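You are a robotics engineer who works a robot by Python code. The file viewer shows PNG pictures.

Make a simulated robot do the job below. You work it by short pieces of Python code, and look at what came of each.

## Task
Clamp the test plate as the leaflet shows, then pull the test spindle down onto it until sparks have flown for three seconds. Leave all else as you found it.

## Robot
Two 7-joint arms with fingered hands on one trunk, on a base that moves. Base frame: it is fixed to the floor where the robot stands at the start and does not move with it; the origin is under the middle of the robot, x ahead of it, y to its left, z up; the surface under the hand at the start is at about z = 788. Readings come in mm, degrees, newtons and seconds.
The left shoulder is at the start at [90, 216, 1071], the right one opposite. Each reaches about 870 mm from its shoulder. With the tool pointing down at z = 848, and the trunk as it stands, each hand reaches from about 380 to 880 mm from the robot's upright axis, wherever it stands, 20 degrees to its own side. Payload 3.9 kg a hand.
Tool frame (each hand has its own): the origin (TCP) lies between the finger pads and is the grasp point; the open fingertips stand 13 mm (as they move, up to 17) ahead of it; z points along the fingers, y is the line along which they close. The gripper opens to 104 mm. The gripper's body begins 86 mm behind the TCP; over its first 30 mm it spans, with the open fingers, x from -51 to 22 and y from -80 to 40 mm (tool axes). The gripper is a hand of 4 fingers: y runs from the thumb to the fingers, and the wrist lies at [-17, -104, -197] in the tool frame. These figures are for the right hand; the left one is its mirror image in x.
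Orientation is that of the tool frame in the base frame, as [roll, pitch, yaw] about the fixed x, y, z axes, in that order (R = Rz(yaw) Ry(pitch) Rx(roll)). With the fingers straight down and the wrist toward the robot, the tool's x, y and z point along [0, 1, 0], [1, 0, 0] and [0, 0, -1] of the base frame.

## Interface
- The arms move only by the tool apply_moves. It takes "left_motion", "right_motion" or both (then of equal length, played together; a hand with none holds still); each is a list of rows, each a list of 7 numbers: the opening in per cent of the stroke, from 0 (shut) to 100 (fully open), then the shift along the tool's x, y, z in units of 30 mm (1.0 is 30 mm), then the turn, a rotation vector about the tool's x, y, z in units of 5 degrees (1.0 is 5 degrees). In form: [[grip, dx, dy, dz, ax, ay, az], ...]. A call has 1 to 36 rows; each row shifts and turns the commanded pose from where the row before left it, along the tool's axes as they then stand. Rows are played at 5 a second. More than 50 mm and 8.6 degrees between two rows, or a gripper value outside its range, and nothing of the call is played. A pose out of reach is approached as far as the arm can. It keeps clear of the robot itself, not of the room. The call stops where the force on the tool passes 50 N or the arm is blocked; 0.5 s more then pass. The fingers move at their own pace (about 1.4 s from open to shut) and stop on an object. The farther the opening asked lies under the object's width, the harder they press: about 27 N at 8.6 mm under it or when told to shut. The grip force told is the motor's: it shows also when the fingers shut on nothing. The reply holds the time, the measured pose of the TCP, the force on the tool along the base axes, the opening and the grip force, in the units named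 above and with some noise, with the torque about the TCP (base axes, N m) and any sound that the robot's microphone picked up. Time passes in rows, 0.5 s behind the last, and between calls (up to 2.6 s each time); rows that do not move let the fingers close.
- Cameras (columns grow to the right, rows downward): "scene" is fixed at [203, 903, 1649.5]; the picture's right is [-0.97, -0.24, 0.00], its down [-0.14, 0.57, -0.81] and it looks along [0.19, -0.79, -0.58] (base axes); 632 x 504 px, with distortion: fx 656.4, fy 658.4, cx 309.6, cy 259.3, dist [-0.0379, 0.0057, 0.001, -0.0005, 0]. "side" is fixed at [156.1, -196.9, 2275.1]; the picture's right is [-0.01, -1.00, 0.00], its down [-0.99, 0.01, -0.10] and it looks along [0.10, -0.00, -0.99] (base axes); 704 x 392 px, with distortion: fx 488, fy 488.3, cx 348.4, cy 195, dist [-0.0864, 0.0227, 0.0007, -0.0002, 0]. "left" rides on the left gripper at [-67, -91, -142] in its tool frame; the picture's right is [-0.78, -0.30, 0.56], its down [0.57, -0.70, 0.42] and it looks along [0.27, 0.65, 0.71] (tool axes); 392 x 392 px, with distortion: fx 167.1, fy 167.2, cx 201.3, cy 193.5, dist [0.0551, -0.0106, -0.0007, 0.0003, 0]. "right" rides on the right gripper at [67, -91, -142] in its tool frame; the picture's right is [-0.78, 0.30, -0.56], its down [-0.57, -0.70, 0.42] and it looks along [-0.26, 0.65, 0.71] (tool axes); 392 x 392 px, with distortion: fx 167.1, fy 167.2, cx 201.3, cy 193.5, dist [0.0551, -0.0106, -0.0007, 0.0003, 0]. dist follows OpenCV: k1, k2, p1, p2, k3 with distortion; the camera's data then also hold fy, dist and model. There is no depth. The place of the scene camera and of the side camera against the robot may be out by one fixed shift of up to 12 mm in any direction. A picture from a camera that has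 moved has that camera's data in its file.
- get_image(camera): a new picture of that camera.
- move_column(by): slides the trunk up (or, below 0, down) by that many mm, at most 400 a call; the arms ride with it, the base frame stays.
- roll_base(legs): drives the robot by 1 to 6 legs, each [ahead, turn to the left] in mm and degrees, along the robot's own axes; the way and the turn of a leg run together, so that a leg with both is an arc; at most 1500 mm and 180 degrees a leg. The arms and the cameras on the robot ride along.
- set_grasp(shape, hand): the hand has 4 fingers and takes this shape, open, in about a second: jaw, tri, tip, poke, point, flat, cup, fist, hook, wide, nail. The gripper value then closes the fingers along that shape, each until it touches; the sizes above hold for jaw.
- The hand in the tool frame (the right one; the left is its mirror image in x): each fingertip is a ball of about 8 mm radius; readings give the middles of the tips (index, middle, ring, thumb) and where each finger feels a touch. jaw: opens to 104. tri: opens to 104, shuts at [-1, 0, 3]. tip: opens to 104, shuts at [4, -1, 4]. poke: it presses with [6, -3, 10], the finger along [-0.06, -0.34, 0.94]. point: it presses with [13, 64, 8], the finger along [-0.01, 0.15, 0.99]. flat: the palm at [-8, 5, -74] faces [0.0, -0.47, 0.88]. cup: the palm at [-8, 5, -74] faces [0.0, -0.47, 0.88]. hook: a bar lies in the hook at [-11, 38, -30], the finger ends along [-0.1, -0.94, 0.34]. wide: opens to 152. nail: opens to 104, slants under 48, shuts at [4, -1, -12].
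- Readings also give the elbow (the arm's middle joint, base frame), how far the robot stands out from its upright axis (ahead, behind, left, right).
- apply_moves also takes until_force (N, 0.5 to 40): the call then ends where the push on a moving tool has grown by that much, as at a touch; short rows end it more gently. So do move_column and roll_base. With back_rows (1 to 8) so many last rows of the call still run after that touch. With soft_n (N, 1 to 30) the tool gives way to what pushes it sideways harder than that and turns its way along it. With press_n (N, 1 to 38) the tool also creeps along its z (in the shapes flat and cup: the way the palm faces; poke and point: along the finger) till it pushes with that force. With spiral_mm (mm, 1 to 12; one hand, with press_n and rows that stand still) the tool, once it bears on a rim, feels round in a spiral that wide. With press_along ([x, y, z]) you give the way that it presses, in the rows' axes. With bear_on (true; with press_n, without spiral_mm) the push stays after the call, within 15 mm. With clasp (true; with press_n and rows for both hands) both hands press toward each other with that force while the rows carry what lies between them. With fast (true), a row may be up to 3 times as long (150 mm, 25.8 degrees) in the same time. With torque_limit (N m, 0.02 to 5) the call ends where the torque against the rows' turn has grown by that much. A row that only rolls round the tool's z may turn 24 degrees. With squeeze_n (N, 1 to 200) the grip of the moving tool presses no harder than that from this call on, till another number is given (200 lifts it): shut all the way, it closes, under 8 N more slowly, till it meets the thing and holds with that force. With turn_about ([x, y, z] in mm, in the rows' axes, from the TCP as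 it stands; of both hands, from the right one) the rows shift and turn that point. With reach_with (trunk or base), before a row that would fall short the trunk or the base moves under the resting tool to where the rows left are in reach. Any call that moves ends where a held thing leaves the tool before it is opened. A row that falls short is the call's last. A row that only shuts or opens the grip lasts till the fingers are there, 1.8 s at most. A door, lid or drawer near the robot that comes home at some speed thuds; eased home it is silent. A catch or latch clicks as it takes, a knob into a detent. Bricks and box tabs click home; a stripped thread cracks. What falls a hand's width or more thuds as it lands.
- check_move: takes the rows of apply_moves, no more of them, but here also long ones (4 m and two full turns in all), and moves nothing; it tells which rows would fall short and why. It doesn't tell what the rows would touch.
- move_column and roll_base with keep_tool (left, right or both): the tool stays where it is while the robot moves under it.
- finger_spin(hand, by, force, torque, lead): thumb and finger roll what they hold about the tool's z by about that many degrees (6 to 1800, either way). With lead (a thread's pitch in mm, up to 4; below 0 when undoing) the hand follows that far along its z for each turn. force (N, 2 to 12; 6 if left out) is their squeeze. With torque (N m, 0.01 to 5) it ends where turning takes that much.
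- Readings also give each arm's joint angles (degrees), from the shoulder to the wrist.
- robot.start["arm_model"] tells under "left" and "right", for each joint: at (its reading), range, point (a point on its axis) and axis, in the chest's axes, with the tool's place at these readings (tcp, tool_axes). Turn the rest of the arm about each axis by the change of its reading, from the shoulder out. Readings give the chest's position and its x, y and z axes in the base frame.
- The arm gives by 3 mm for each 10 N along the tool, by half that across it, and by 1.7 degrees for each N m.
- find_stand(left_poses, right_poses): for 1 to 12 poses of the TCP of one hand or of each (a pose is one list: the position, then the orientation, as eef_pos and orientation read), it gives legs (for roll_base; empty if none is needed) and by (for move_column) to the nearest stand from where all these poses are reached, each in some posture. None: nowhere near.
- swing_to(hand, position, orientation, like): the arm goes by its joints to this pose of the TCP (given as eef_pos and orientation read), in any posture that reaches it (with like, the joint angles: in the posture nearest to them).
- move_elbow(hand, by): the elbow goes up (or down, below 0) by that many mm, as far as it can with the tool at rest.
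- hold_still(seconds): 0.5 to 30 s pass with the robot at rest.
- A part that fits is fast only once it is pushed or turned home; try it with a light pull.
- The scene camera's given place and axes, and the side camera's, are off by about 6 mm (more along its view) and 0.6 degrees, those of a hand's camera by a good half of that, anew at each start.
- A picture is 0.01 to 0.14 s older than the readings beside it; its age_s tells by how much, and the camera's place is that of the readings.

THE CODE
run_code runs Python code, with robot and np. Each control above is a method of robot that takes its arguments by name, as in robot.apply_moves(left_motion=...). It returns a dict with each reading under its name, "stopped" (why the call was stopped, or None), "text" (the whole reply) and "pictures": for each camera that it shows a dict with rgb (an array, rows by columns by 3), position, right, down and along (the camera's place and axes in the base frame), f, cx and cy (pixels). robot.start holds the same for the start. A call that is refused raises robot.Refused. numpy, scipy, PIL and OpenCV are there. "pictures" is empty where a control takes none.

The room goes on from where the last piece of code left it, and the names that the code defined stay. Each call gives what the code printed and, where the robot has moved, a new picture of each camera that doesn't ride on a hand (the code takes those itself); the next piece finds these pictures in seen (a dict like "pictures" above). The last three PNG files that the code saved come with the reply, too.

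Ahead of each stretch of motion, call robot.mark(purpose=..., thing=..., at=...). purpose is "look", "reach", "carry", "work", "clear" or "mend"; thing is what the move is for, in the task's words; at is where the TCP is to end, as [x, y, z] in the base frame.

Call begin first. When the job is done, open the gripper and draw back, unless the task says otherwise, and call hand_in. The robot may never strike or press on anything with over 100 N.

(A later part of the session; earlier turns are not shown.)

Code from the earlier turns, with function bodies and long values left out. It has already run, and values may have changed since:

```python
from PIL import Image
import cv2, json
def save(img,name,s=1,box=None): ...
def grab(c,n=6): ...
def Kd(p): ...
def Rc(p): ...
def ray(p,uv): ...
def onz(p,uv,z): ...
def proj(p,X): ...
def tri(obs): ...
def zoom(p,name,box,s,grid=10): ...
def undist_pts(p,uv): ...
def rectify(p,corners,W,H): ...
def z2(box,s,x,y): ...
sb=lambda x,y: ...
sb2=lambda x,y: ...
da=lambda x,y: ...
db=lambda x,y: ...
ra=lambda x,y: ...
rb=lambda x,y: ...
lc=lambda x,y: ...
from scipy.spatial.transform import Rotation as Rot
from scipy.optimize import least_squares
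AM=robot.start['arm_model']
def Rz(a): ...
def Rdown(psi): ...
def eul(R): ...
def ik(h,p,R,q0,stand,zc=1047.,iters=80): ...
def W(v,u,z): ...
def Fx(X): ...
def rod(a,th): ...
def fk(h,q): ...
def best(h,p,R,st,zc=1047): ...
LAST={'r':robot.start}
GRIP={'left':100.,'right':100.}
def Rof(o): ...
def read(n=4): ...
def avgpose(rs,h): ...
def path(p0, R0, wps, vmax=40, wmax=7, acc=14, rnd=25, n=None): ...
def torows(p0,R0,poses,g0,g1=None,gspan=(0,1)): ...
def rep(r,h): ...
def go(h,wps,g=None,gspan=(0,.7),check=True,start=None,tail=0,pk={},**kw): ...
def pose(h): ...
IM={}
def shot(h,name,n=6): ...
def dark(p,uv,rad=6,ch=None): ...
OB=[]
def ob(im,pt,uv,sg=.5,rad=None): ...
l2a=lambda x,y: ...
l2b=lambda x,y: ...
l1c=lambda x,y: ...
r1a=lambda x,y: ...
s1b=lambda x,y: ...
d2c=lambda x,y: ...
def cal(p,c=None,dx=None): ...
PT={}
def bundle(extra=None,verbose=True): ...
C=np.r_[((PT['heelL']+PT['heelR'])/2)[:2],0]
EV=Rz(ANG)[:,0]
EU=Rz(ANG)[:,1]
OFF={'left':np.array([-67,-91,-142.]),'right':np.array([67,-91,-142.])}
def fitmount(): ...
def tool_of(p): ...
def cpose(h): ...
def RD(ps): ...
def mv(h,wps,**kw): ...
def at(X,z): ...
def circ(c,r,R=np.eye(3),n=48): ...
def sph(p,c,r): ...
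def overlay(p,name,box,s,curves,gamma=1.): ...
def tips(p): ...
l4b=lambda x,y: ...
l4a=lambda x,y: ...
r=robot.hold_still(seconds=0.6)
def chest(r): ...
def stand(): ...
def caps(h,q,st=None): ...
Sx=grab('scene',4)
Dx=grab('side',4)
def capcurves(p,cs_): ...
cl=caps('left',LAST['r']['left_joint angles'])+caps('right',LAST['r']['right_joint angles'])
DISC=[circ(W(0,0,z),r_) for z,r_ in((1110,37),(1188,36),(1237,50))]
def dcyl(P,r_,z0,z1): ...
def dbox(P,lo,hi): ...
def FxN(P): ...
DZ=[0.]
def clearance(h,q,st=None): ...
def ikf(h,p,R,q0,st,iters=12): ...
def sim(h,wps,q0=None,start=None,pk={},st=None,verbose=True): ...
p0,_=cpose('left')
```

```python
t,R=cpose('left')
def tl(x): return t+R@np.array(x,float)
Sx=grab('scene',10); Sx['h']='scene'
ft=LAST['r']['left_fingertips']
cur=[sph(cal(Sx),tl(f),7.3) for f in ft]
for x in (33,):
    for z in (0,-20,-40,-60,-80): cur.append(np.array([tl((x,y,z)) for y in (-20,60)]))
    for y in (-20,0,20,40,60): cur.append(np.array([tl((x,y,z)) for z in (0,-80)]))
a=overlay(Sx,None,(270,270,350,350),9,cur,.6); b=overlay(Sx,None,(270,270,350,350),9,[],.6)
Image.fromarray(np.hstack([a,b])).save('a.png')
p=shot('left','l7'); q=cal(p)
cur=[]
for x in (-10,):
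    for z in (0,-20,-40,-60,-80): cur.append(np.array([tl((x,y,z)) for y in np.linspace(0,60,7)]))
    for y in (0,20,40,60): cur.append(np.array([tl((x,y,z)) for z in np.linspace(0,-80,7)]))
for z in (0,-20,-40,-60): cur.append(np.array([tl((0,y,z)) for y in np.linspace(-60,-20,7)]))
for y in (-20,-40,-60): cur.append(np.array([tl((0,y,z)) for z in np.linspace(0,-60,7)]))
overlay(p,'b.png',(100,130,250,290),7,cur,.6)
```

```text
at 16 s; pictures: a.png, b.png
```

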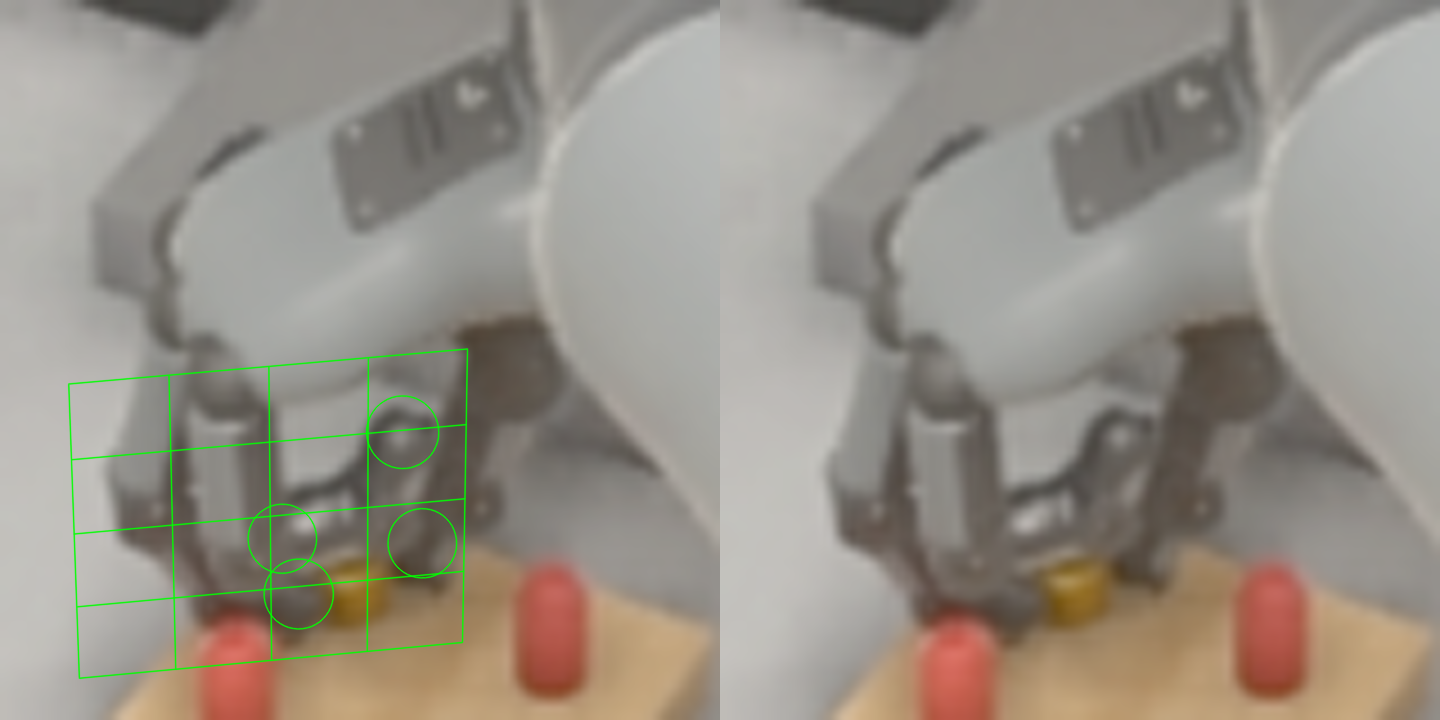

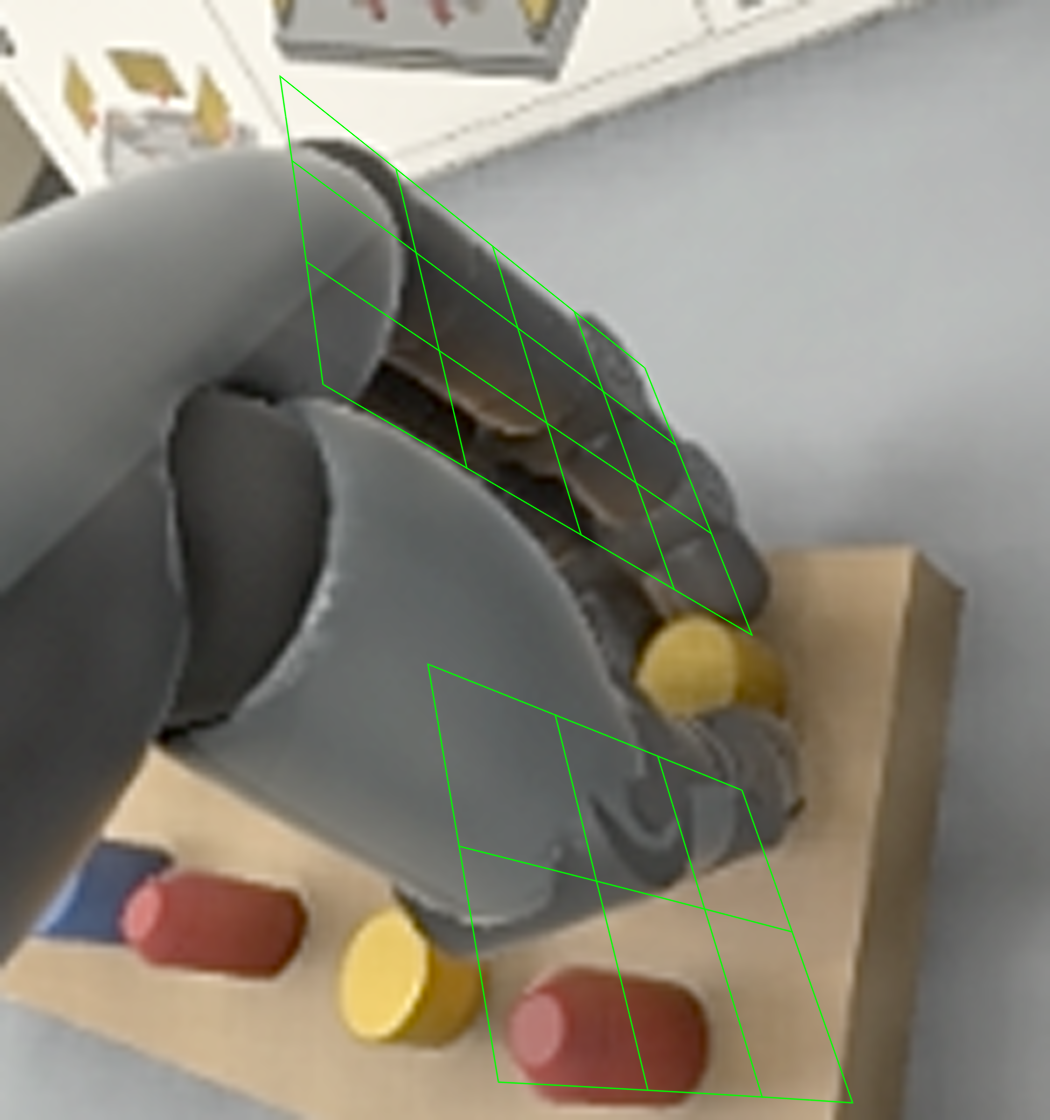

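```python
p0,R0=cpose('left')
wps=[(at(p0,850),R0),(W(0,240,888),RD(25)),(W(23,81,888),RD(2)),(W(23,81,872),RD(2))]
sim('left',wps)
robot.mark(purpose='carry',thing='brass rest pin to the left rear rest hole',at=list(W(23,81.6,818)))
r=mv('left',wps,pk=dict(acc=9,rnd=[20,40,12])); print(r['left_fingertips'],clearance('left',r['left_joint angles']))
p=shot('left','l8'); save(p,'a.png',3); zoom(p,'b.png',(170,190,270,300),9)
Sx=grab('scene',8); Sx['h']='scene'; zoom(Sx,'c.png',(290,200,390,310),9)
```

```text
min clearance (34, 'disc') at [ 23.  81. 872.] end (34, 'disc') ikerr 0.0 [  85.7   56.9  -72.9  104.4 -118.4   80.3 -101.6]
t 18.4 left F [ 24.3  80.6 871.6] base [414.6, -211.1, 871.6] [-179.7, 0.1, 79.0] force [0.0, 0.3, -0.3] w 13.8 ff 14.7 stop None
   q [83.3, 56.4, -70.1, 104.2, -119.5, 81.9, -102.5] elbowF [-162.   427.1 1097.9]
   extra {'left_touch': [[-3.5, 8.8, 2.9], [5.9, 8.0, 2.5], None, [-0.6, -9.1, 1.8]], "left joints allow a turn about the tool's z of": [50.0, -310.0]}
   cam-TCP F [ 22.9  79.1 870.4] err [-0.1 -1.9 -1.6] ang [0.1 0.3 0.3]
[[-8.5, 11.0, 2.9], [10.0, 12.7, 4.4], [29.7, -5.2, -64.3], [-0.2, -15.2, 2.5]] (35, 'disc')
at 18 s; pictures: scene, side, a.png, b.png, c.png
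```

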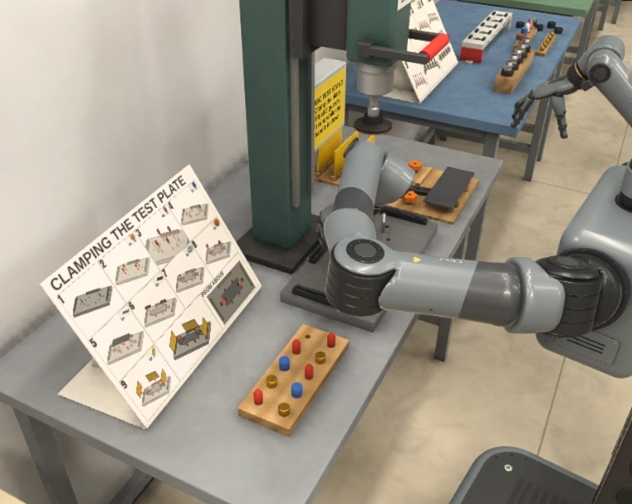

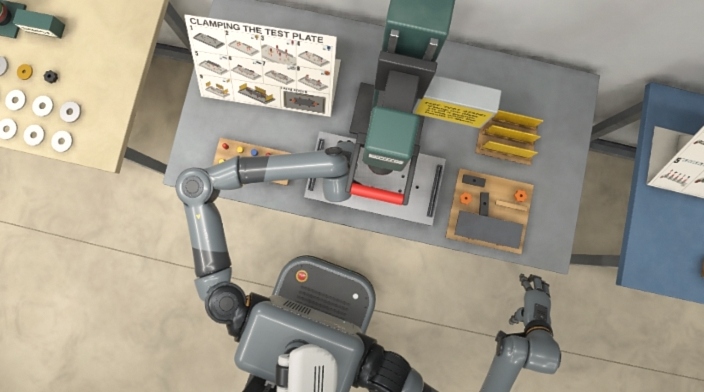

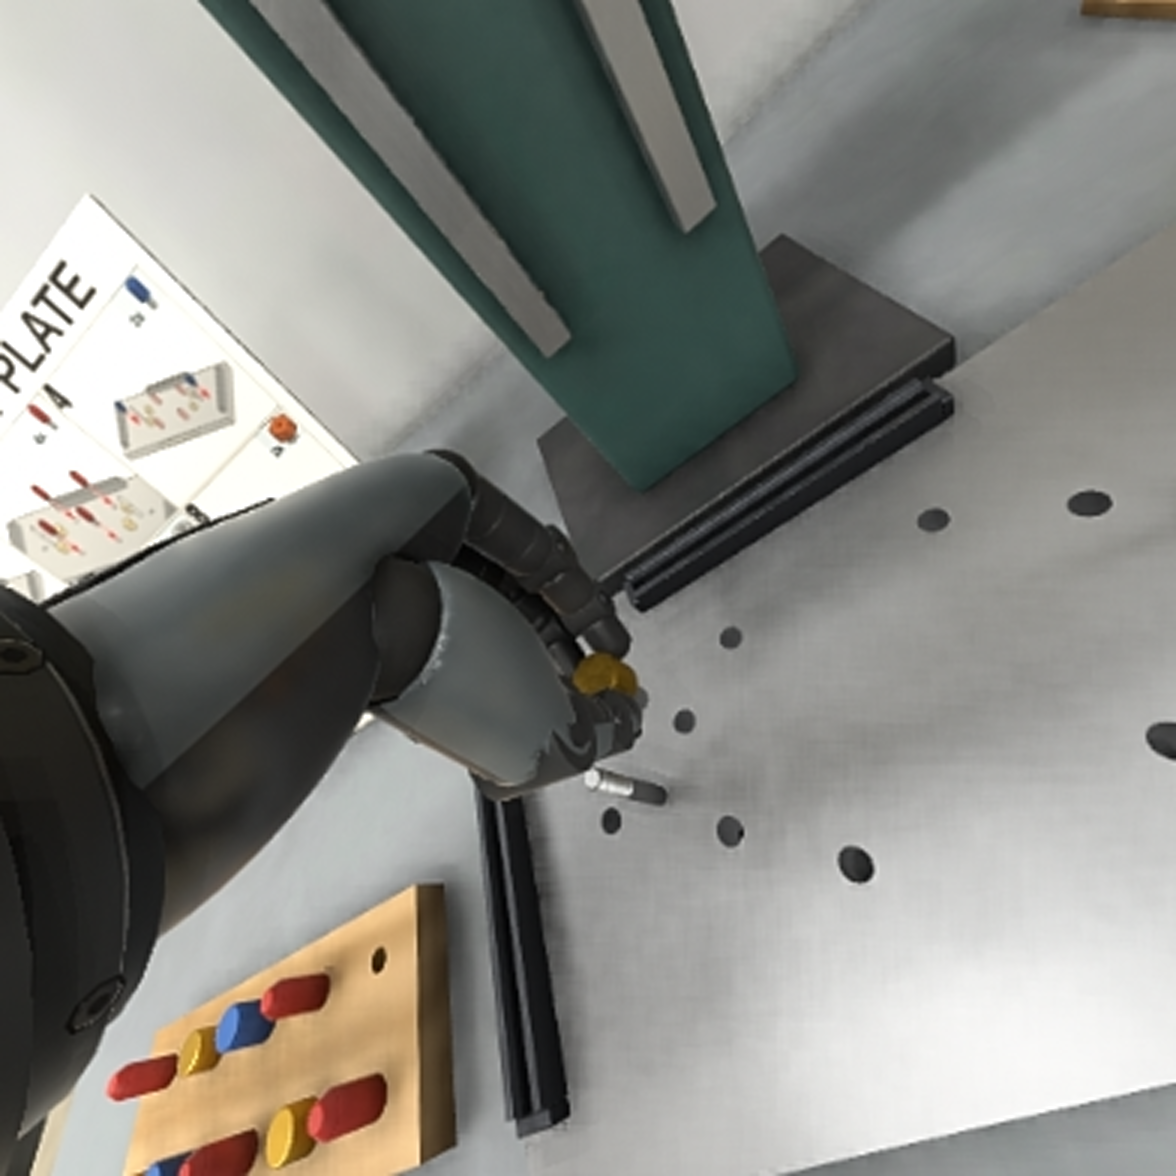

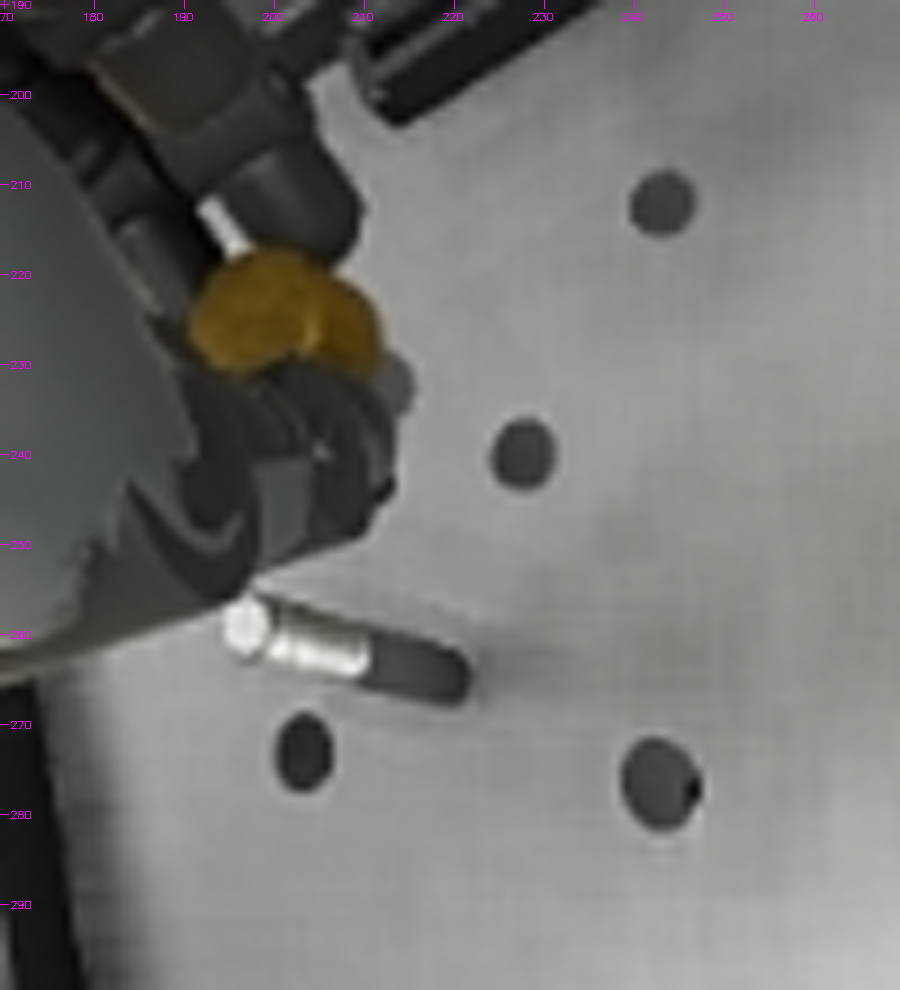

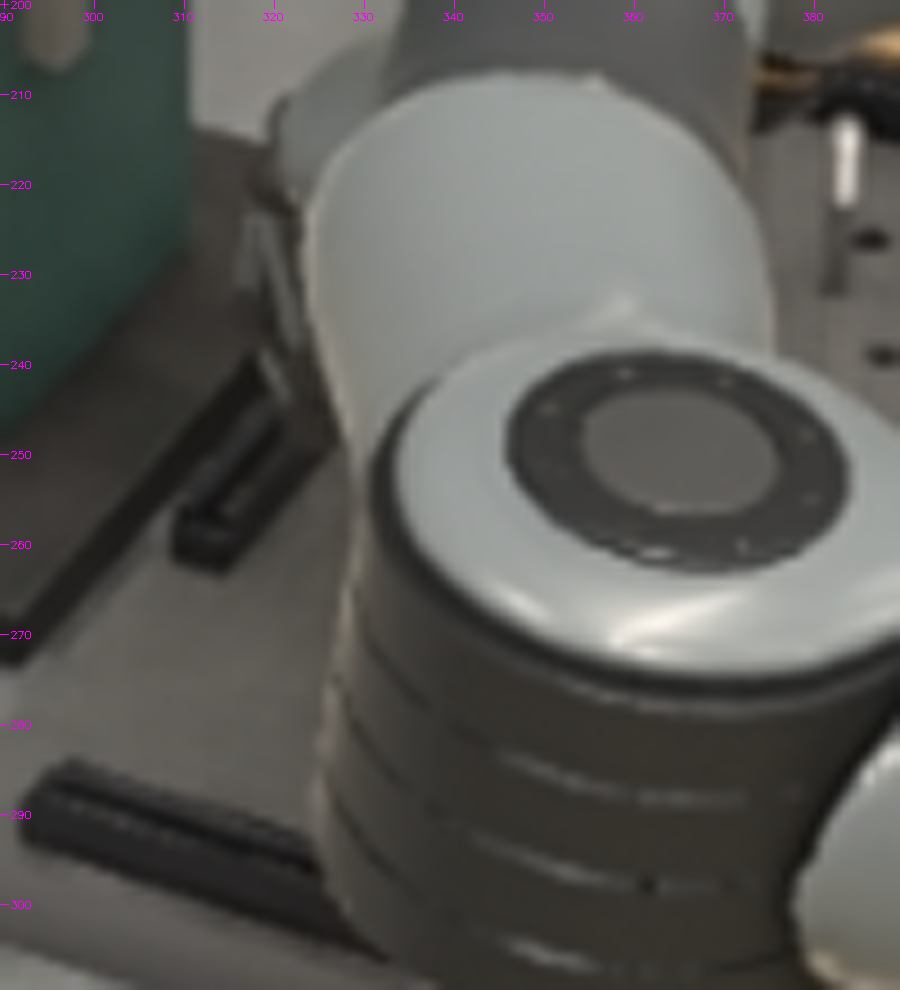

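```python
l8a=lambda x,y:z2((0,0),3,x,y)
for pt,xy,rd in (('restLb',(684,720),5.5),('pinLb',(730,637),5.5),('heelL',(611,820),5.5),('restLf',(730,831),6.5),('pinLf',(856,864),8),('pinRb',(933,520),7),('restRb',(1089,503),9)): ob('l8',pt,l8a(*xy),rad=rd)
ob('l8','studLtop',z2((170,190),9,244,628),.4); ob('l8','rack_br',l8a(414,885),.7); ob('l8','lfTR',l8a(89,193),.7); ob('l8','colL',l8a(601,579),1.5)
OB=[o for o in OB if o[1]!='colL']
def tipcon(Xs,cs_):
    p=IM['l4']; q=cal(p,cs_[2]); T=tips(p)
    return np.r_[(proj(q,T[0])[0]-TIP4[0])/.4,(proj(q,T[1])[0]-TIP4[1])/.4]
TIP4=[proj(cal(IM['l4']),x)[0]+np.array([-.1,.1]) for x in tips(IM['l4'])[:2]]
sd=bundle(tipcon)
for n in PT:
    if n.startswith(('heel','rest','pin','stud','g_','r_','b_','rack')): print(n,Fx(PT[n]),sd[n])
def pinc(t,R,c,tilt=(0,0),rh=9,hh=14,rs=5,ls=14):
    Q=R@Rot.from_rotvec(np.radians([tilt[0],tilt[1],0])).as_matrix(); o=t+R@np.array(c)
    return [circ(o,rh,Q),circ(o+Q[:,2]*hh,rh,Q),circ(o+Q[:,2]*(hh+ls),rs,Q)]
p=IM['l8']; t,R=tool_of(p)
a=overlay(p,None,(180,200,230,250),14,pinc(t,R,(.6,-.3,-1.5))+[sph(cal(p),x,7.3) for x in tips(p)],.6); b=overlay(p,None,(180,200,230,250),14,[],.6)
Image.fromarray(np.hstack([a,b])).save('a.png')
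```

```text
scene [ -1.98 -15.54  -2.16   0.57  -0.07  -0.14] [2.37 3.   2.38 0.12 0.1  0.12]
side [ 5.89  4.87 -4.13 -0.48  0.03 -0.21] [5.01 4.6  1.74 0.18 0.19 0.07]
left [ 0.42  1.54  1.96 -0.08 -0.59  0.01] [0.49 0.44 1.12 0.11 0.1  0.06]
right [ 1.13  2.41 -4.89  0.52  0.18  0.01] [1.11 0.9  1.35 0.11 0.15 0.07]
D rms 0.21 []
D2 rms 0.14 []
S rms 0.22 []
S1 rms 0.34 []
l0 rms 0.38 []
l1 rms 0.22 []
l2 rms 0.19 []
l4 rms 0.16 []
l8 rms 0.27 []
r0 rms 0.15 []
r1 rms 0.27 []
heelL [ -0.4 128.5 803.3] [0.7 0.5 1. ]
restLf [-23.6  79.5 803.3] [0.8 0.5 1. ]
pinLb [ 46.   43.5 803.2] [0.8 0.6 1.1]
pinRb [ 45.7 -48.3 803.3] [0.9 0.6 1.1]
heelR [  -1.2 -133.   803.3] [0.9 0.6 1.1]
restRb [ 21.7 -84.3 803.3] [0.9 0.6 1.1]
restRf [-24.  -84.2 803.3] [0.9 0.6 1.1]
pinRf [-47.6 -48.4 803.3] [0.8 0.6 1.1]
studRtop [  -1.2 -107.5  854.5] [1.  0.7 1.2]
rack_br [ 19.5 257.5 798.8] [0.7 0.7 1.1]
rack_bl [ 20.2 497.5 798.7] [0.9 1.  1.1]
rack_fr [-80.3 257.7 798.7] [0.7 0.7 1.1]
rack_fl [-79.7 497.  798.7] [0.8 0.8 1.1]
g_b5 [ -5.7 285.5 812.8] [0.6 0.6 1. ]
g_f4 [-55.5 331.4 812.9] [0.7 0.6 1. ]
g_b2 [ -5.1 422.9 812.9] [0.7 0.6 1. ]
g_f1 [-55.1 469.2 812.9] [0.7 0.6 1. ]
b_b3 [ -5.  376.9 818. ] [0.7 0.7 1.3]
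b_f2 [-55.2 423.1 818. ] [0.7 0.6 1.2]
r_b4 [ -5.5 331.1 826.9] [0.9 0.8 1.1]
r_f5 [-55.7 285.9 827. ] [0.6 0.6 1. ]
r_b1 [ -5.2 469.3 827. ] [0.7 0.6 1. ]
r_f3 [-55.8 377.5 826.9] [1.  1.1 1.1]
studLtop [ -0.7 102.7 854.4] [0.9 0.6 1.1]
restLb [ 22.2  79.2 803.3] [0.8 0.6 1.1]
pinLf [-47.6  43.5 803.3] [0.8 0.5 1.1]
at 18 s; pictures: a.png
```

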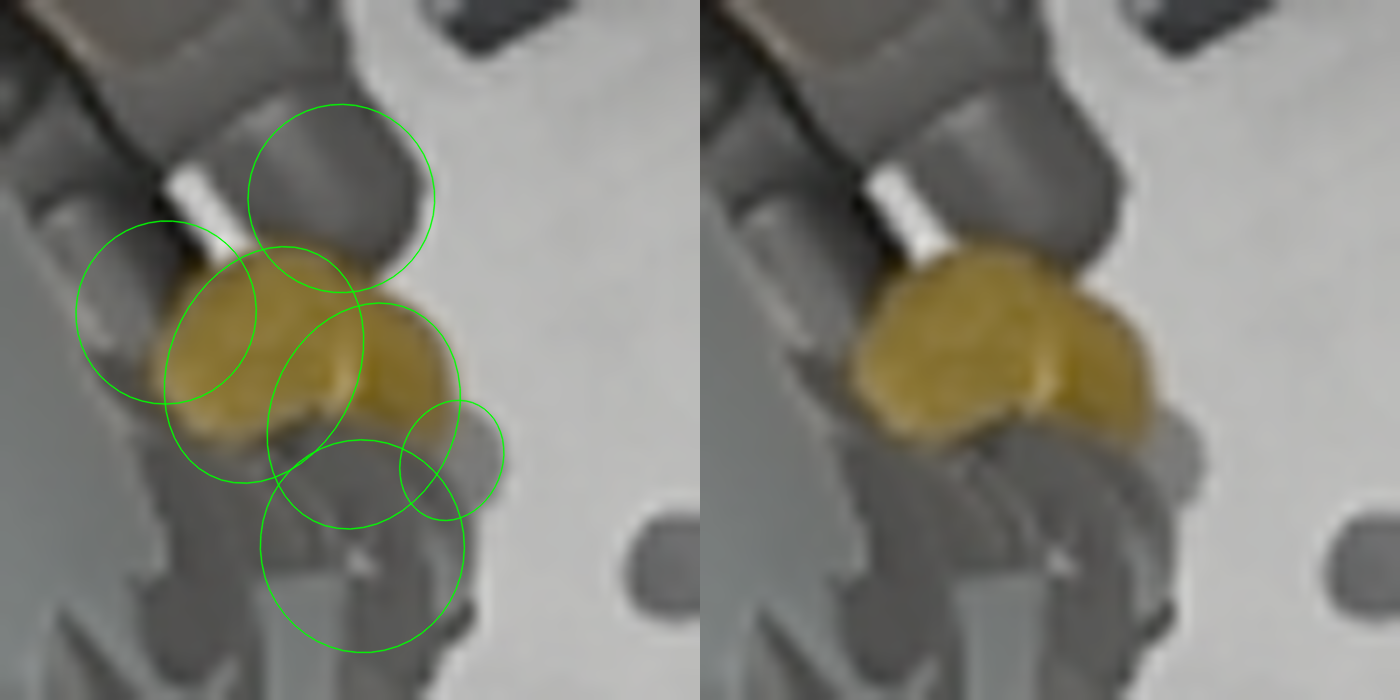

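```python
R=RD(2); TIP=np.array([.9,-.2,0])
tgt=at(PT['restLb'],836)-R@TIP
r=mv('left',[(tgt,R)],pk=dict(acc=6,vmax=14))
p=shot('left','l9'); t,R1=tool_of(p)
cur=pinc(t,R1,(1.1,.2,-1.8))+[circ(PT[n],5.2) for n in('restLb','restLf','pinLb')]+[circ(PT['studLtop'],4)]
a=overlay(p,None,(180,200,250,290),9,cur,.6); b=overlay(p,None,(180,200,250,290),9,[],.6)
Image.fromarray(np.hstack([a,b])).save('a.png')
```

```text
t 19.8 left F [ 24.9  79.5 837.5] base [414.9, -212.3, 837.5] [-180.0, -0.1, 78.5] force [0.8, -0.4, -0.9] w 14.2 ff 15.1 stop None
   q [80.9, 55.1, -72.3, 104.4, -123.2, 79.4, -100.7] elbowF [-159.6  424.8 1079.1]
   extra {'left_touch': [[-4.4, 9.0, 3.6], [6.9, 7.1, 4.5], None, [0.1, -9.9, 1.7]], "left joints allow a turn about the tool's z of": [50.0, -300.0]}
   cam-TCP F [ 24.2  78.5 836.7] err [1.7 0.3 0.7] ang [ 0.1 -0.1 -0.2]
at 20 s; pictures: scene, side, a.png
```

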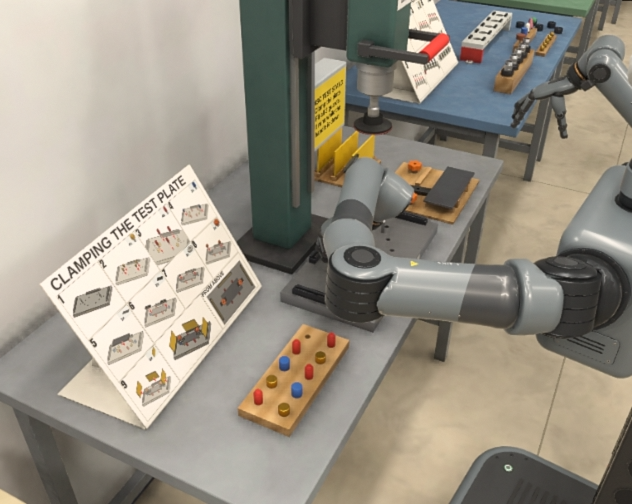

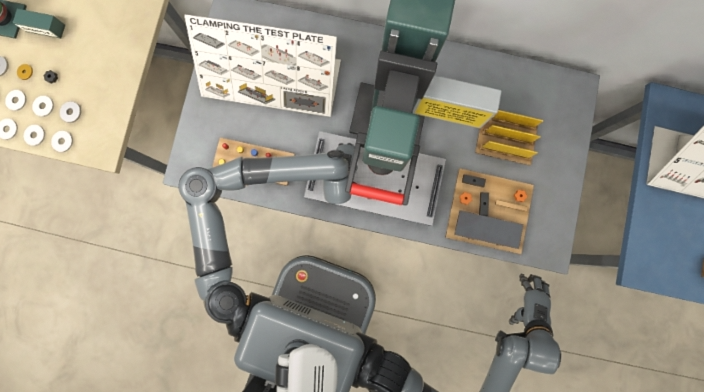

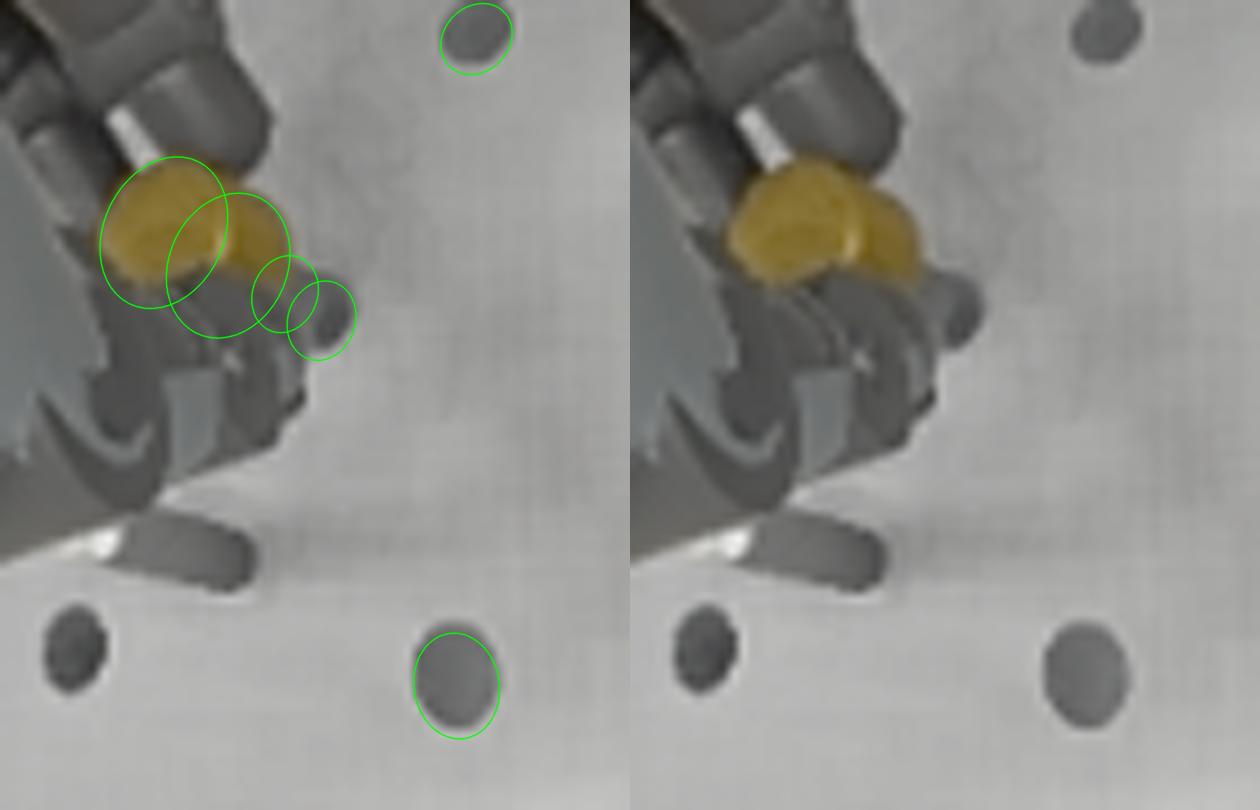

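```python
C=np.r_[np.mean([PT[n] for n in PT if n.startswith(('heel','rest','pin'))],0)[:2],0]
d=sum(PT[a]-PT[b] for a,b in(('heelL','heelR'),('restLb','restRb'),('restLf','restRf'))); ANG=np.degrees(np.arctan2(-d[0],d[1])); EV=Rz(ANG)[:,0]; EU=Rz(ANG)[:,1]
ZB=803.3; print(C,ANG)
HOLE={'heelL':(0,130.7),'heelR':(0,-130.7)}
for s_,a in(('L',1),('R',-1)):
    for f_,b in(('b',1),('f',-1)): HOLE['rest'+s_+f_]=(22.85*b,81.8*a); HOLE['pin'+s_+f_]=(46.7*b,45.9*a)
print({n:np.round(Fx(PT[n])[:2]-HOLE[n],1) for n in HOLE})
LM={n:W(*HOLE[n],ZB) for n in HOLE}   # dark round landmarks, radius 5.2
def fitcirc(p,q,X,rad,sign=1,feat=None):
    """edge points along the predicted outline -> image shift; returns (shift, share of good rays, rms)"""
    g=(p['rgb'].astype(np.float32).mean(2) if feat is None else feat(p['rgb'].astype(np.float32)))
    cur=proj(q,circ(X,rad,n=33)[:-1]); c=cur.mean(0)
    if cur.min()<2 or cur.max()>389: return None
    tn=np.roll(cur,-1,0)-np.roll(cur,1,0); nr=np.c_[tn[:,1],-tn[:,0]]; nr/=np.linalg.norm(nr,axis=1)[:,None]; nr*=np.sign(((cur-c)*nr).sum(1))[:,None]
    sh=np.zeros(2)
    for w in (3.5,2,1.5):
        ts=np.arange(-w,w+.01,.125); pts=(cur+sh)[:,None]+nr[:,None]*ts[None,:,None]
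        f=lambda P_: cv2.remap(g,P_[...,0].astype(np.float32),P_[...,1].astype(np.float32),cv2.INTER_CUBIC)
        gr=sign*(f(pts+.6*nr[:,None])-f(pts-.6*nr[:,None])); k=gr.argmax(1); m=gr.max(1); ok=(m>max(8,.45*np.percentile(m,80)))&(k>0)&(k<len(ts)-1)
        if ok.sum()<14: return None
        wt=np.clip(gr-.6*m[:,None],0,None); e=(wt*ts).sum(1)/(wt.sum(1)+1e-9)
        A=np.c_[nr,np.ones(32)][ok]; s=least_squares(lambda x:np.r_[A@x-e[ok],x[2]*1.],np.zeros(3),loss='cauchy',f_scale=.3); sh=sh+s.x[:2]
    return sh,ok.mean(),np.sqrt(np.mean(s.fun**2)),s.x[2]
def localize(p,skip=(),extra=[],verbose=True,lm=None):
    q=cal(p); obs=[]
    for n,X in (lm or LM).items():
        if n in skip: continue
        if np.dot(X-q['position'],q['along'])<40: continue
        f=fitcirc(p,q,X,5.2)
        if f and f[1]>.8 and f[2]<.35 and abs(f[3])<.6: obs.append((n,X,proj(q,X)[0]+f[0],.15))
    obs+=extra
    t,R=tool_of(p)
    def mk(x):
        Q=Rot.from_rotvec(np.radians(x[3:])).as_matrix(); z=dict(q); z['position']=t+x[:3]+Q@(q['position']-t)
        for k in('right','down','along'): z[k]=Q@q[k]
        return z,t+x[:3],Q@R
    s=least_squares(lambda x:np.concatenate([(proj(mk(x)[0],o[1])[0]-o[2])/o[3] for o in obs]+[x/[1.2,1.2,.8,.15,.15,.15]]),np.zeros(6),loss='soft_l1',f_scale=2)
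    z,t2,R2=mk(s.x)
    if verbose: print('loc',[o[0] for o in obs],'dF',Fx(t2)-Fx(t),'rot',np.array2string(s.x[3:],precision=2),'rms px %.2f'%np.sqrt(np.mean([((proj(z,o[1])[0]-o[2])**2).mean() for o in obs] or [0])),'TCP F',Fx(t2))
    p['loc']=(z,t2,R2); return z,t2,R2
def overlay(p,name,box,s,curves,gamma=.7,both=False):
    q=p['loc'][0] if 'loc' in p else cal(p); a=p['rgb'][box[1]:box[3],box[0]:box[2]]
    a=(255*(a/255.)**gamma).astype(np.uint8)
    a=cv2.resize(a,None,fx=s,fy=s,interpolation=cv2.INTER_CUBIC).copy(); b=a.copy()
    for cv_ in curves:
        uv=(proj(q,cv_)-box[:2]+.5)*s-.5
        if np.abs(uv).max()<1e4: cv2.polylines(a,[np.int32(uv*8)],False,(0,255,0),1,cv2.LINE_AA,3)
    if both: a=np.hstack([a,b])
    if name: Image.fromarray(a).save(name)
    return a
for k in ('l2','l8','l9'): localize(IM[k])
p=IM['l9']; z,t,R1=p['loc']
overlay(p,'a.png',(180,200,250,290),9,pinc(t,R1,(1.1,.2,-1.8))+[circ(x,5.2) for x in LM.values()],.6,True)
print(Fx(t+R1@[1,-.1,26.5]),HOLE['restLb'])
```

```text
[ 370.9 -286.1    0. ] -13.502524682765074
{'heelL': array([0.1, 0.2]), 'heelR': array([0.1, 0.1]), 'restLb': array([ 0. , -0.2]), 'pinLb': array([0. , 0.1]), 'restLf': array([-0.1,  0. ]), 'pinLf': array([-0.1, -0.1]), 'restRb': array([-0., -0.]), 'pinRb': array([0. , 0.1]), 'restRf': array([-0., -0.]), 'pinRf': array([ 0.1, -0.2])}
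loc ['heelL', 'pinLb', 'restLf', 'pinRb'] dF [-0.1 -0.3 -0.2] rot [-0.   -0.01 -0.01] rms px 0.04 TCP F [-57.3 306.  963.3]
loc ['heelL', 'restLb', 'pinLb', 'restLf', 'pinLf', 'restRb', 'pinRb'] dF [ 0.4  0.5 -0. ] rot [-0.08  0.03 -0.02] rms px 0.06 TCP F [ 23.9  82.1 870.4]
loc ['heelL', 'pinLb', 'restLf', 'pinLf', 'restRb', 'pinRb'] dF [-0.8  0.5 -0.2] rot [-0.05  0.03 -0.04] rms px 0.05 TCP F [ 24.   81.5 836.5]
[ 23.9  82.5 810. ] (22.85, 81.8)
at 20 s; pictures: a.png
```

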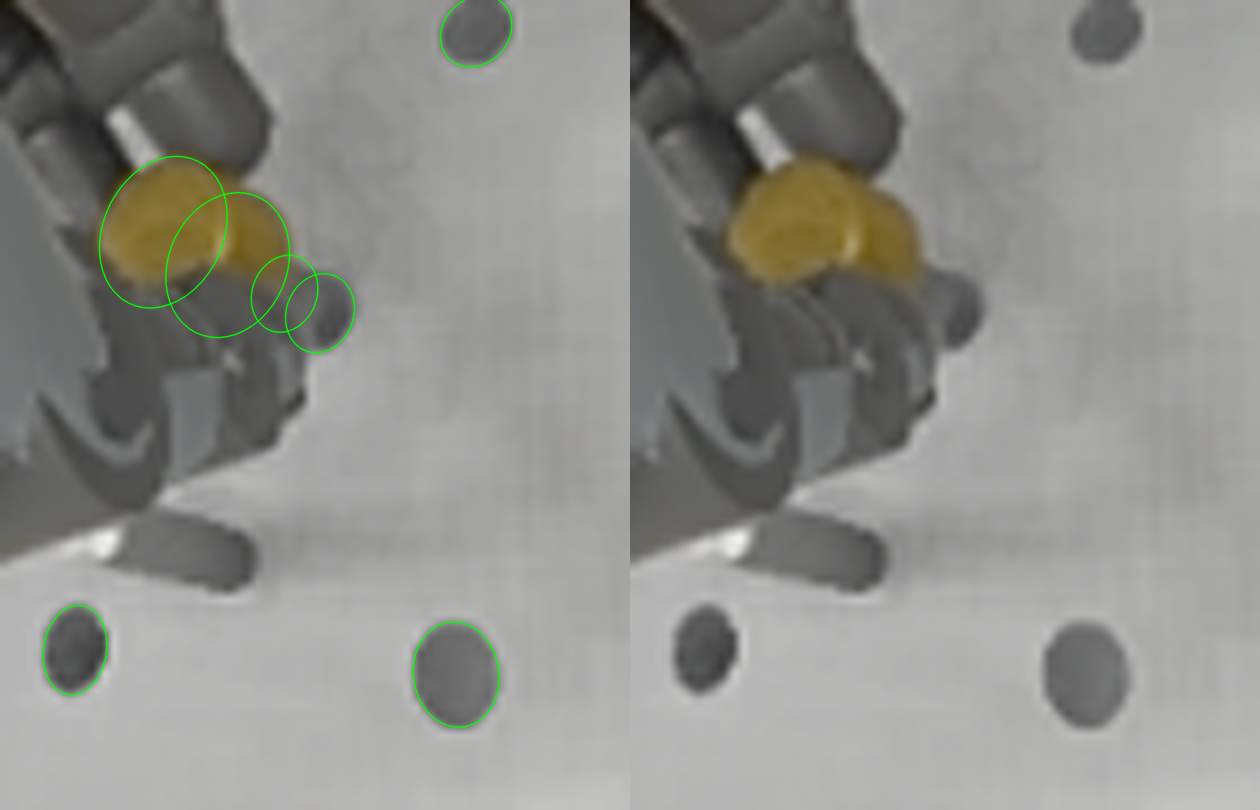

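```python
def insert(h,t,R1,tip,X,zs,Rg=None,force=5,**kw):
    Rg=R1 if Rg is None else Rg
    g=np.array(X)-Rg@tip
    rows=torows(t,R1,[(at(g,z),Rg) for z in zs],GRIP[h])
    r=robot.apply_moves(**{h+'_motion':rows},until_force=force,**kw); rep(r,h); print('  cam-TCP',Fx(cpose(h)[0]),r[h+'_fingertips'],r[h+'_wrist_torque']); return r
robot.mark(purpose='work',thing='brass rest pin into the left rear rest hole',at=list(at(LM['restLb'],817)))
r=insert('left',t,R1,np.array([1,-.1,26.5]),LM['restLb'],[834.5,832,829,826,822,819,816,813],Rg=RD(2))
p=shot('left','l10'); z,t,R1=localize(p)
overlay(p,'a.png',(180,200,250,290),9,pinc(t,R1,(1.1,.2,-1.8))+[circ(x,5.2) for x in LM.values()],.6,True)
```

```text
t 22.1 left F [ 24.6  80.5 817.4] base [413.7, -213.5, 817.4] [179.9, -0.1, 78.5] force [-0.8, -1.1, 0.7] w 14.1 ff 15.3 stop stopped in row 8 (left hand): the force on the tool changed by as much as was asked; the commanded pose now lies on the row's line, as far along as the tool got
   q [79.5, 54.2, -73.6, 104.2, -125.4, 78.2, -99.3] elbowF [-158.2  425.9 1074.3]
   extra {'left_touch': [[-4.5, 9.3, 4.0], [7.1, 8.5, 3.8], None, [0.8, -9.5, 2.5]], "left joints allow a turn about the tool's z of": [50.0, -300.0], 'stopped in row 8 (left hand)': "the force on the tool changed by as much as was asked; the commanded pose now lies on the row's line, as far along as the tool got"}
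  cam-TCP [ 24.1  81.9 816.9] [[-8.3, 11.3, 3.6], [10.2, 11.8, 2.5], [29.7, -5.2, -64.3], [-0.2, -15.2, 2.5]] [0.0, -0.01, -0.03]
loc ['heelL', 'pinLb', 'restLf', 'pinLf', 'restRb', 'pinRb'] dF [-1.  -1.3 -0.2] rot [-0.02  0.04 -0.07] rms px 0.05 TCP F [ 23.1  80.5 816.7]
at 22 s; pictures: scene, side, a.png
```

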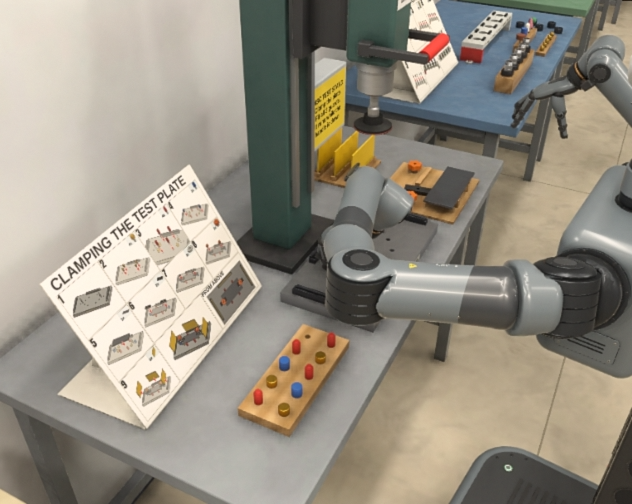

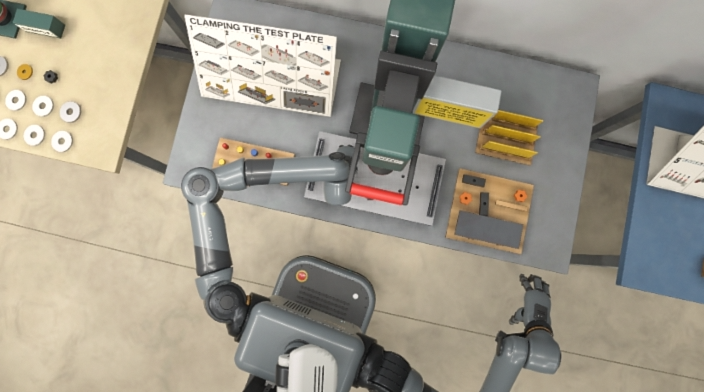

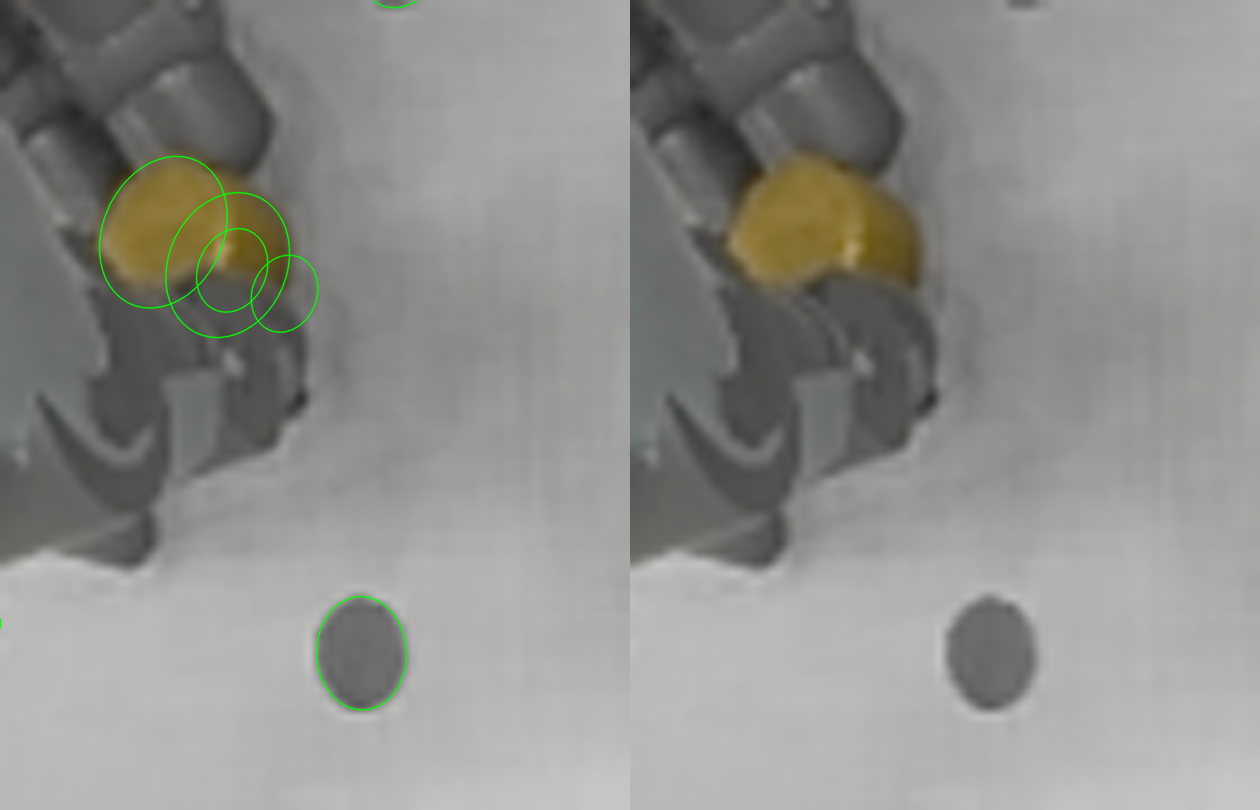

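```python
r=robot.apply_moves(left_motion=[[0,0,0,0,0,0,0]]*4,press_n=10); rep(r,'left'); print(r['left_fingertips'])
p=shot('left','l11'); z,t,R1=localize(p)
overlay(p,'a.png',(180,200,250,260),9,[circ(at(LM['restLb'],ZB+h_),9) for h_ in(0,14)],.6,True)
```

```text
t 23.2 left F [ 24.6  80.5 817.1] base [413.7, -213.5, 817.1] [179.6, 0.1, 78.4] force [-0.5, -0.7, 10.7] w 14.2 ff 15.3 stop None
   q [79.3, 54.2, -73.6, 104.3, -125.8, 77.9, -99.1] elbowF [-155.7  424.7 1073.3]
   extra {'left_mean force': [-0.9, -0.97, 7.31], 'left_touch': [[-7.5, 9.7, 5.9], [7.4, 8.0, 4.3], None, [-0.8, -12.5, 5.2]], 'right_mean force': [0.09, 0.15, 0.02], "left joints allow a turn about the tool's z of": [50.0, -300.0]}
[[-8.3, 11.3, 3.6], [10.2, 11.8, 2.5], [29.7, -5.2, -64.3], [-0.2, -15.2, 2.5]]
loc ['heelL', 'pinLb', 'restLf', 'pinLf', 'restRb', 'pinRb'] dF [ 0.2 -0.3 -1.1] rot [ 0.04  0.01 -0.08] rms px 0.03 TCP F [ 23.2  80.5 816.4]
at 23 s; pictures: scene, side, a.png
```

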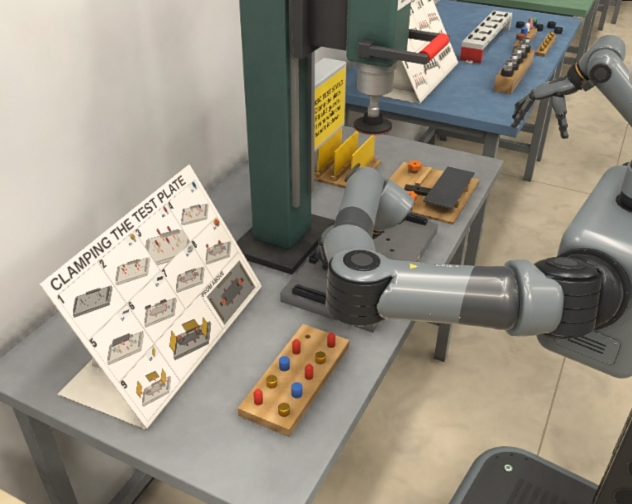

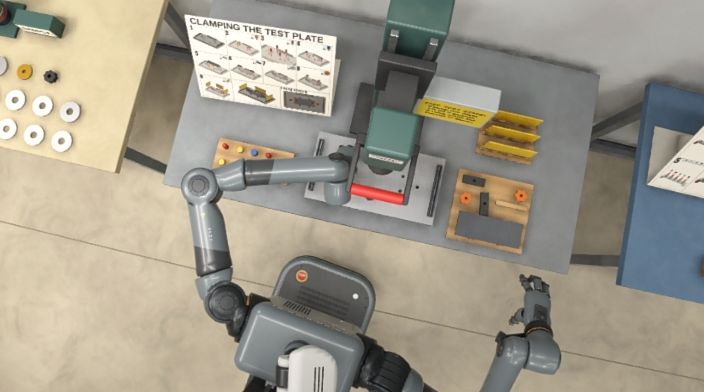

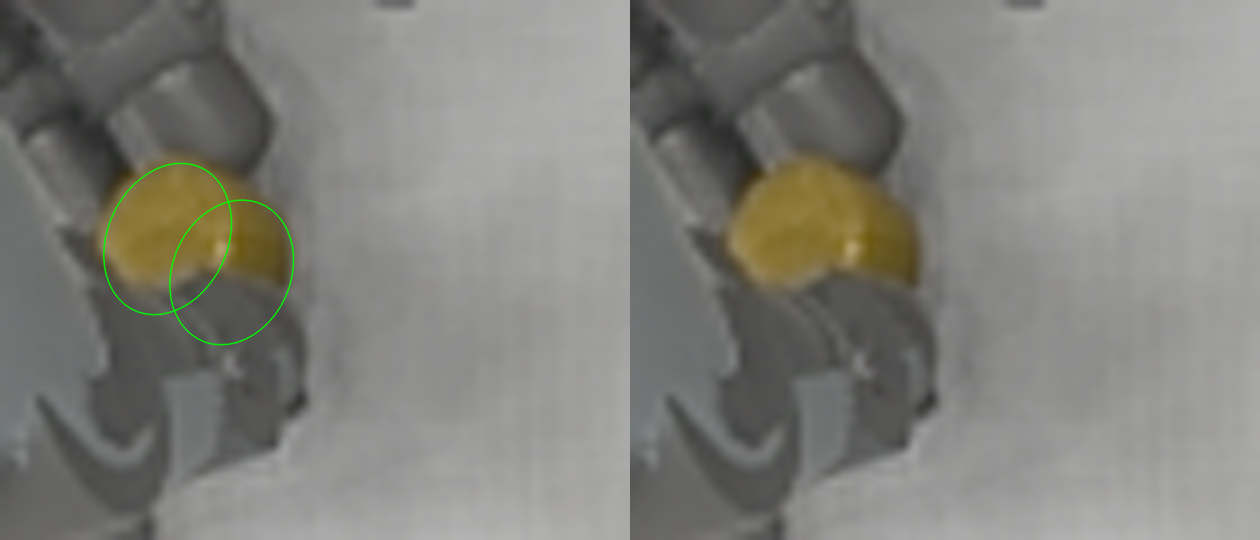

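```python
robot.mark(purpose='clear',thing='brass rest pin',at=list(W(23,81,885)))
rows=[[26,0,0,-2.5/30,0,0,0],[26,0,0,0,0,0,0],[26,0,0,0,0,0,0]]+[[26,0,0,-d/30,0,0,0] for d in (5,13,22,20,8)]
r=robot.apply_moves(left_motion=rows); GRIP['left']=26; rep(r,'left')
p=shot('left','l12'); z,t,R1=localize(p,skip=['restLb'])
overlay(p,'a.png',(200,215,250,265),13,[circ(at(LM['restLb'],ZB+h_),9) for h_ in(0,14)],.7,True)
```

```text
t 25.3 left F [ 25.   82.5 881.6] base [414.5, -211.7, 881.6] [179.9, -0.2, 78.4] force [0.0, -0.5, 0.0] w 29.4 ff 0.0 stop None
   q [84.2, 56.8, -69.8, 104.5, -118.8, 82.4, -103.2] elbowF [-160.8  426.2 1100. ]
   extra {"left joints allow a turn about the tool's z of": [50.0, -310.0]}
loc ['heelL', 'pinLb', 'restLf', 'pinLf', 'restRb', 'pinRb'] dF [-0.5 -0.2 -0.6] rot [ 0.   -0.01  0.04] rms px 0.04 TCP F [ 23.   81.8 880.1]
at 25 s; pictures: scene, side, a.png
```

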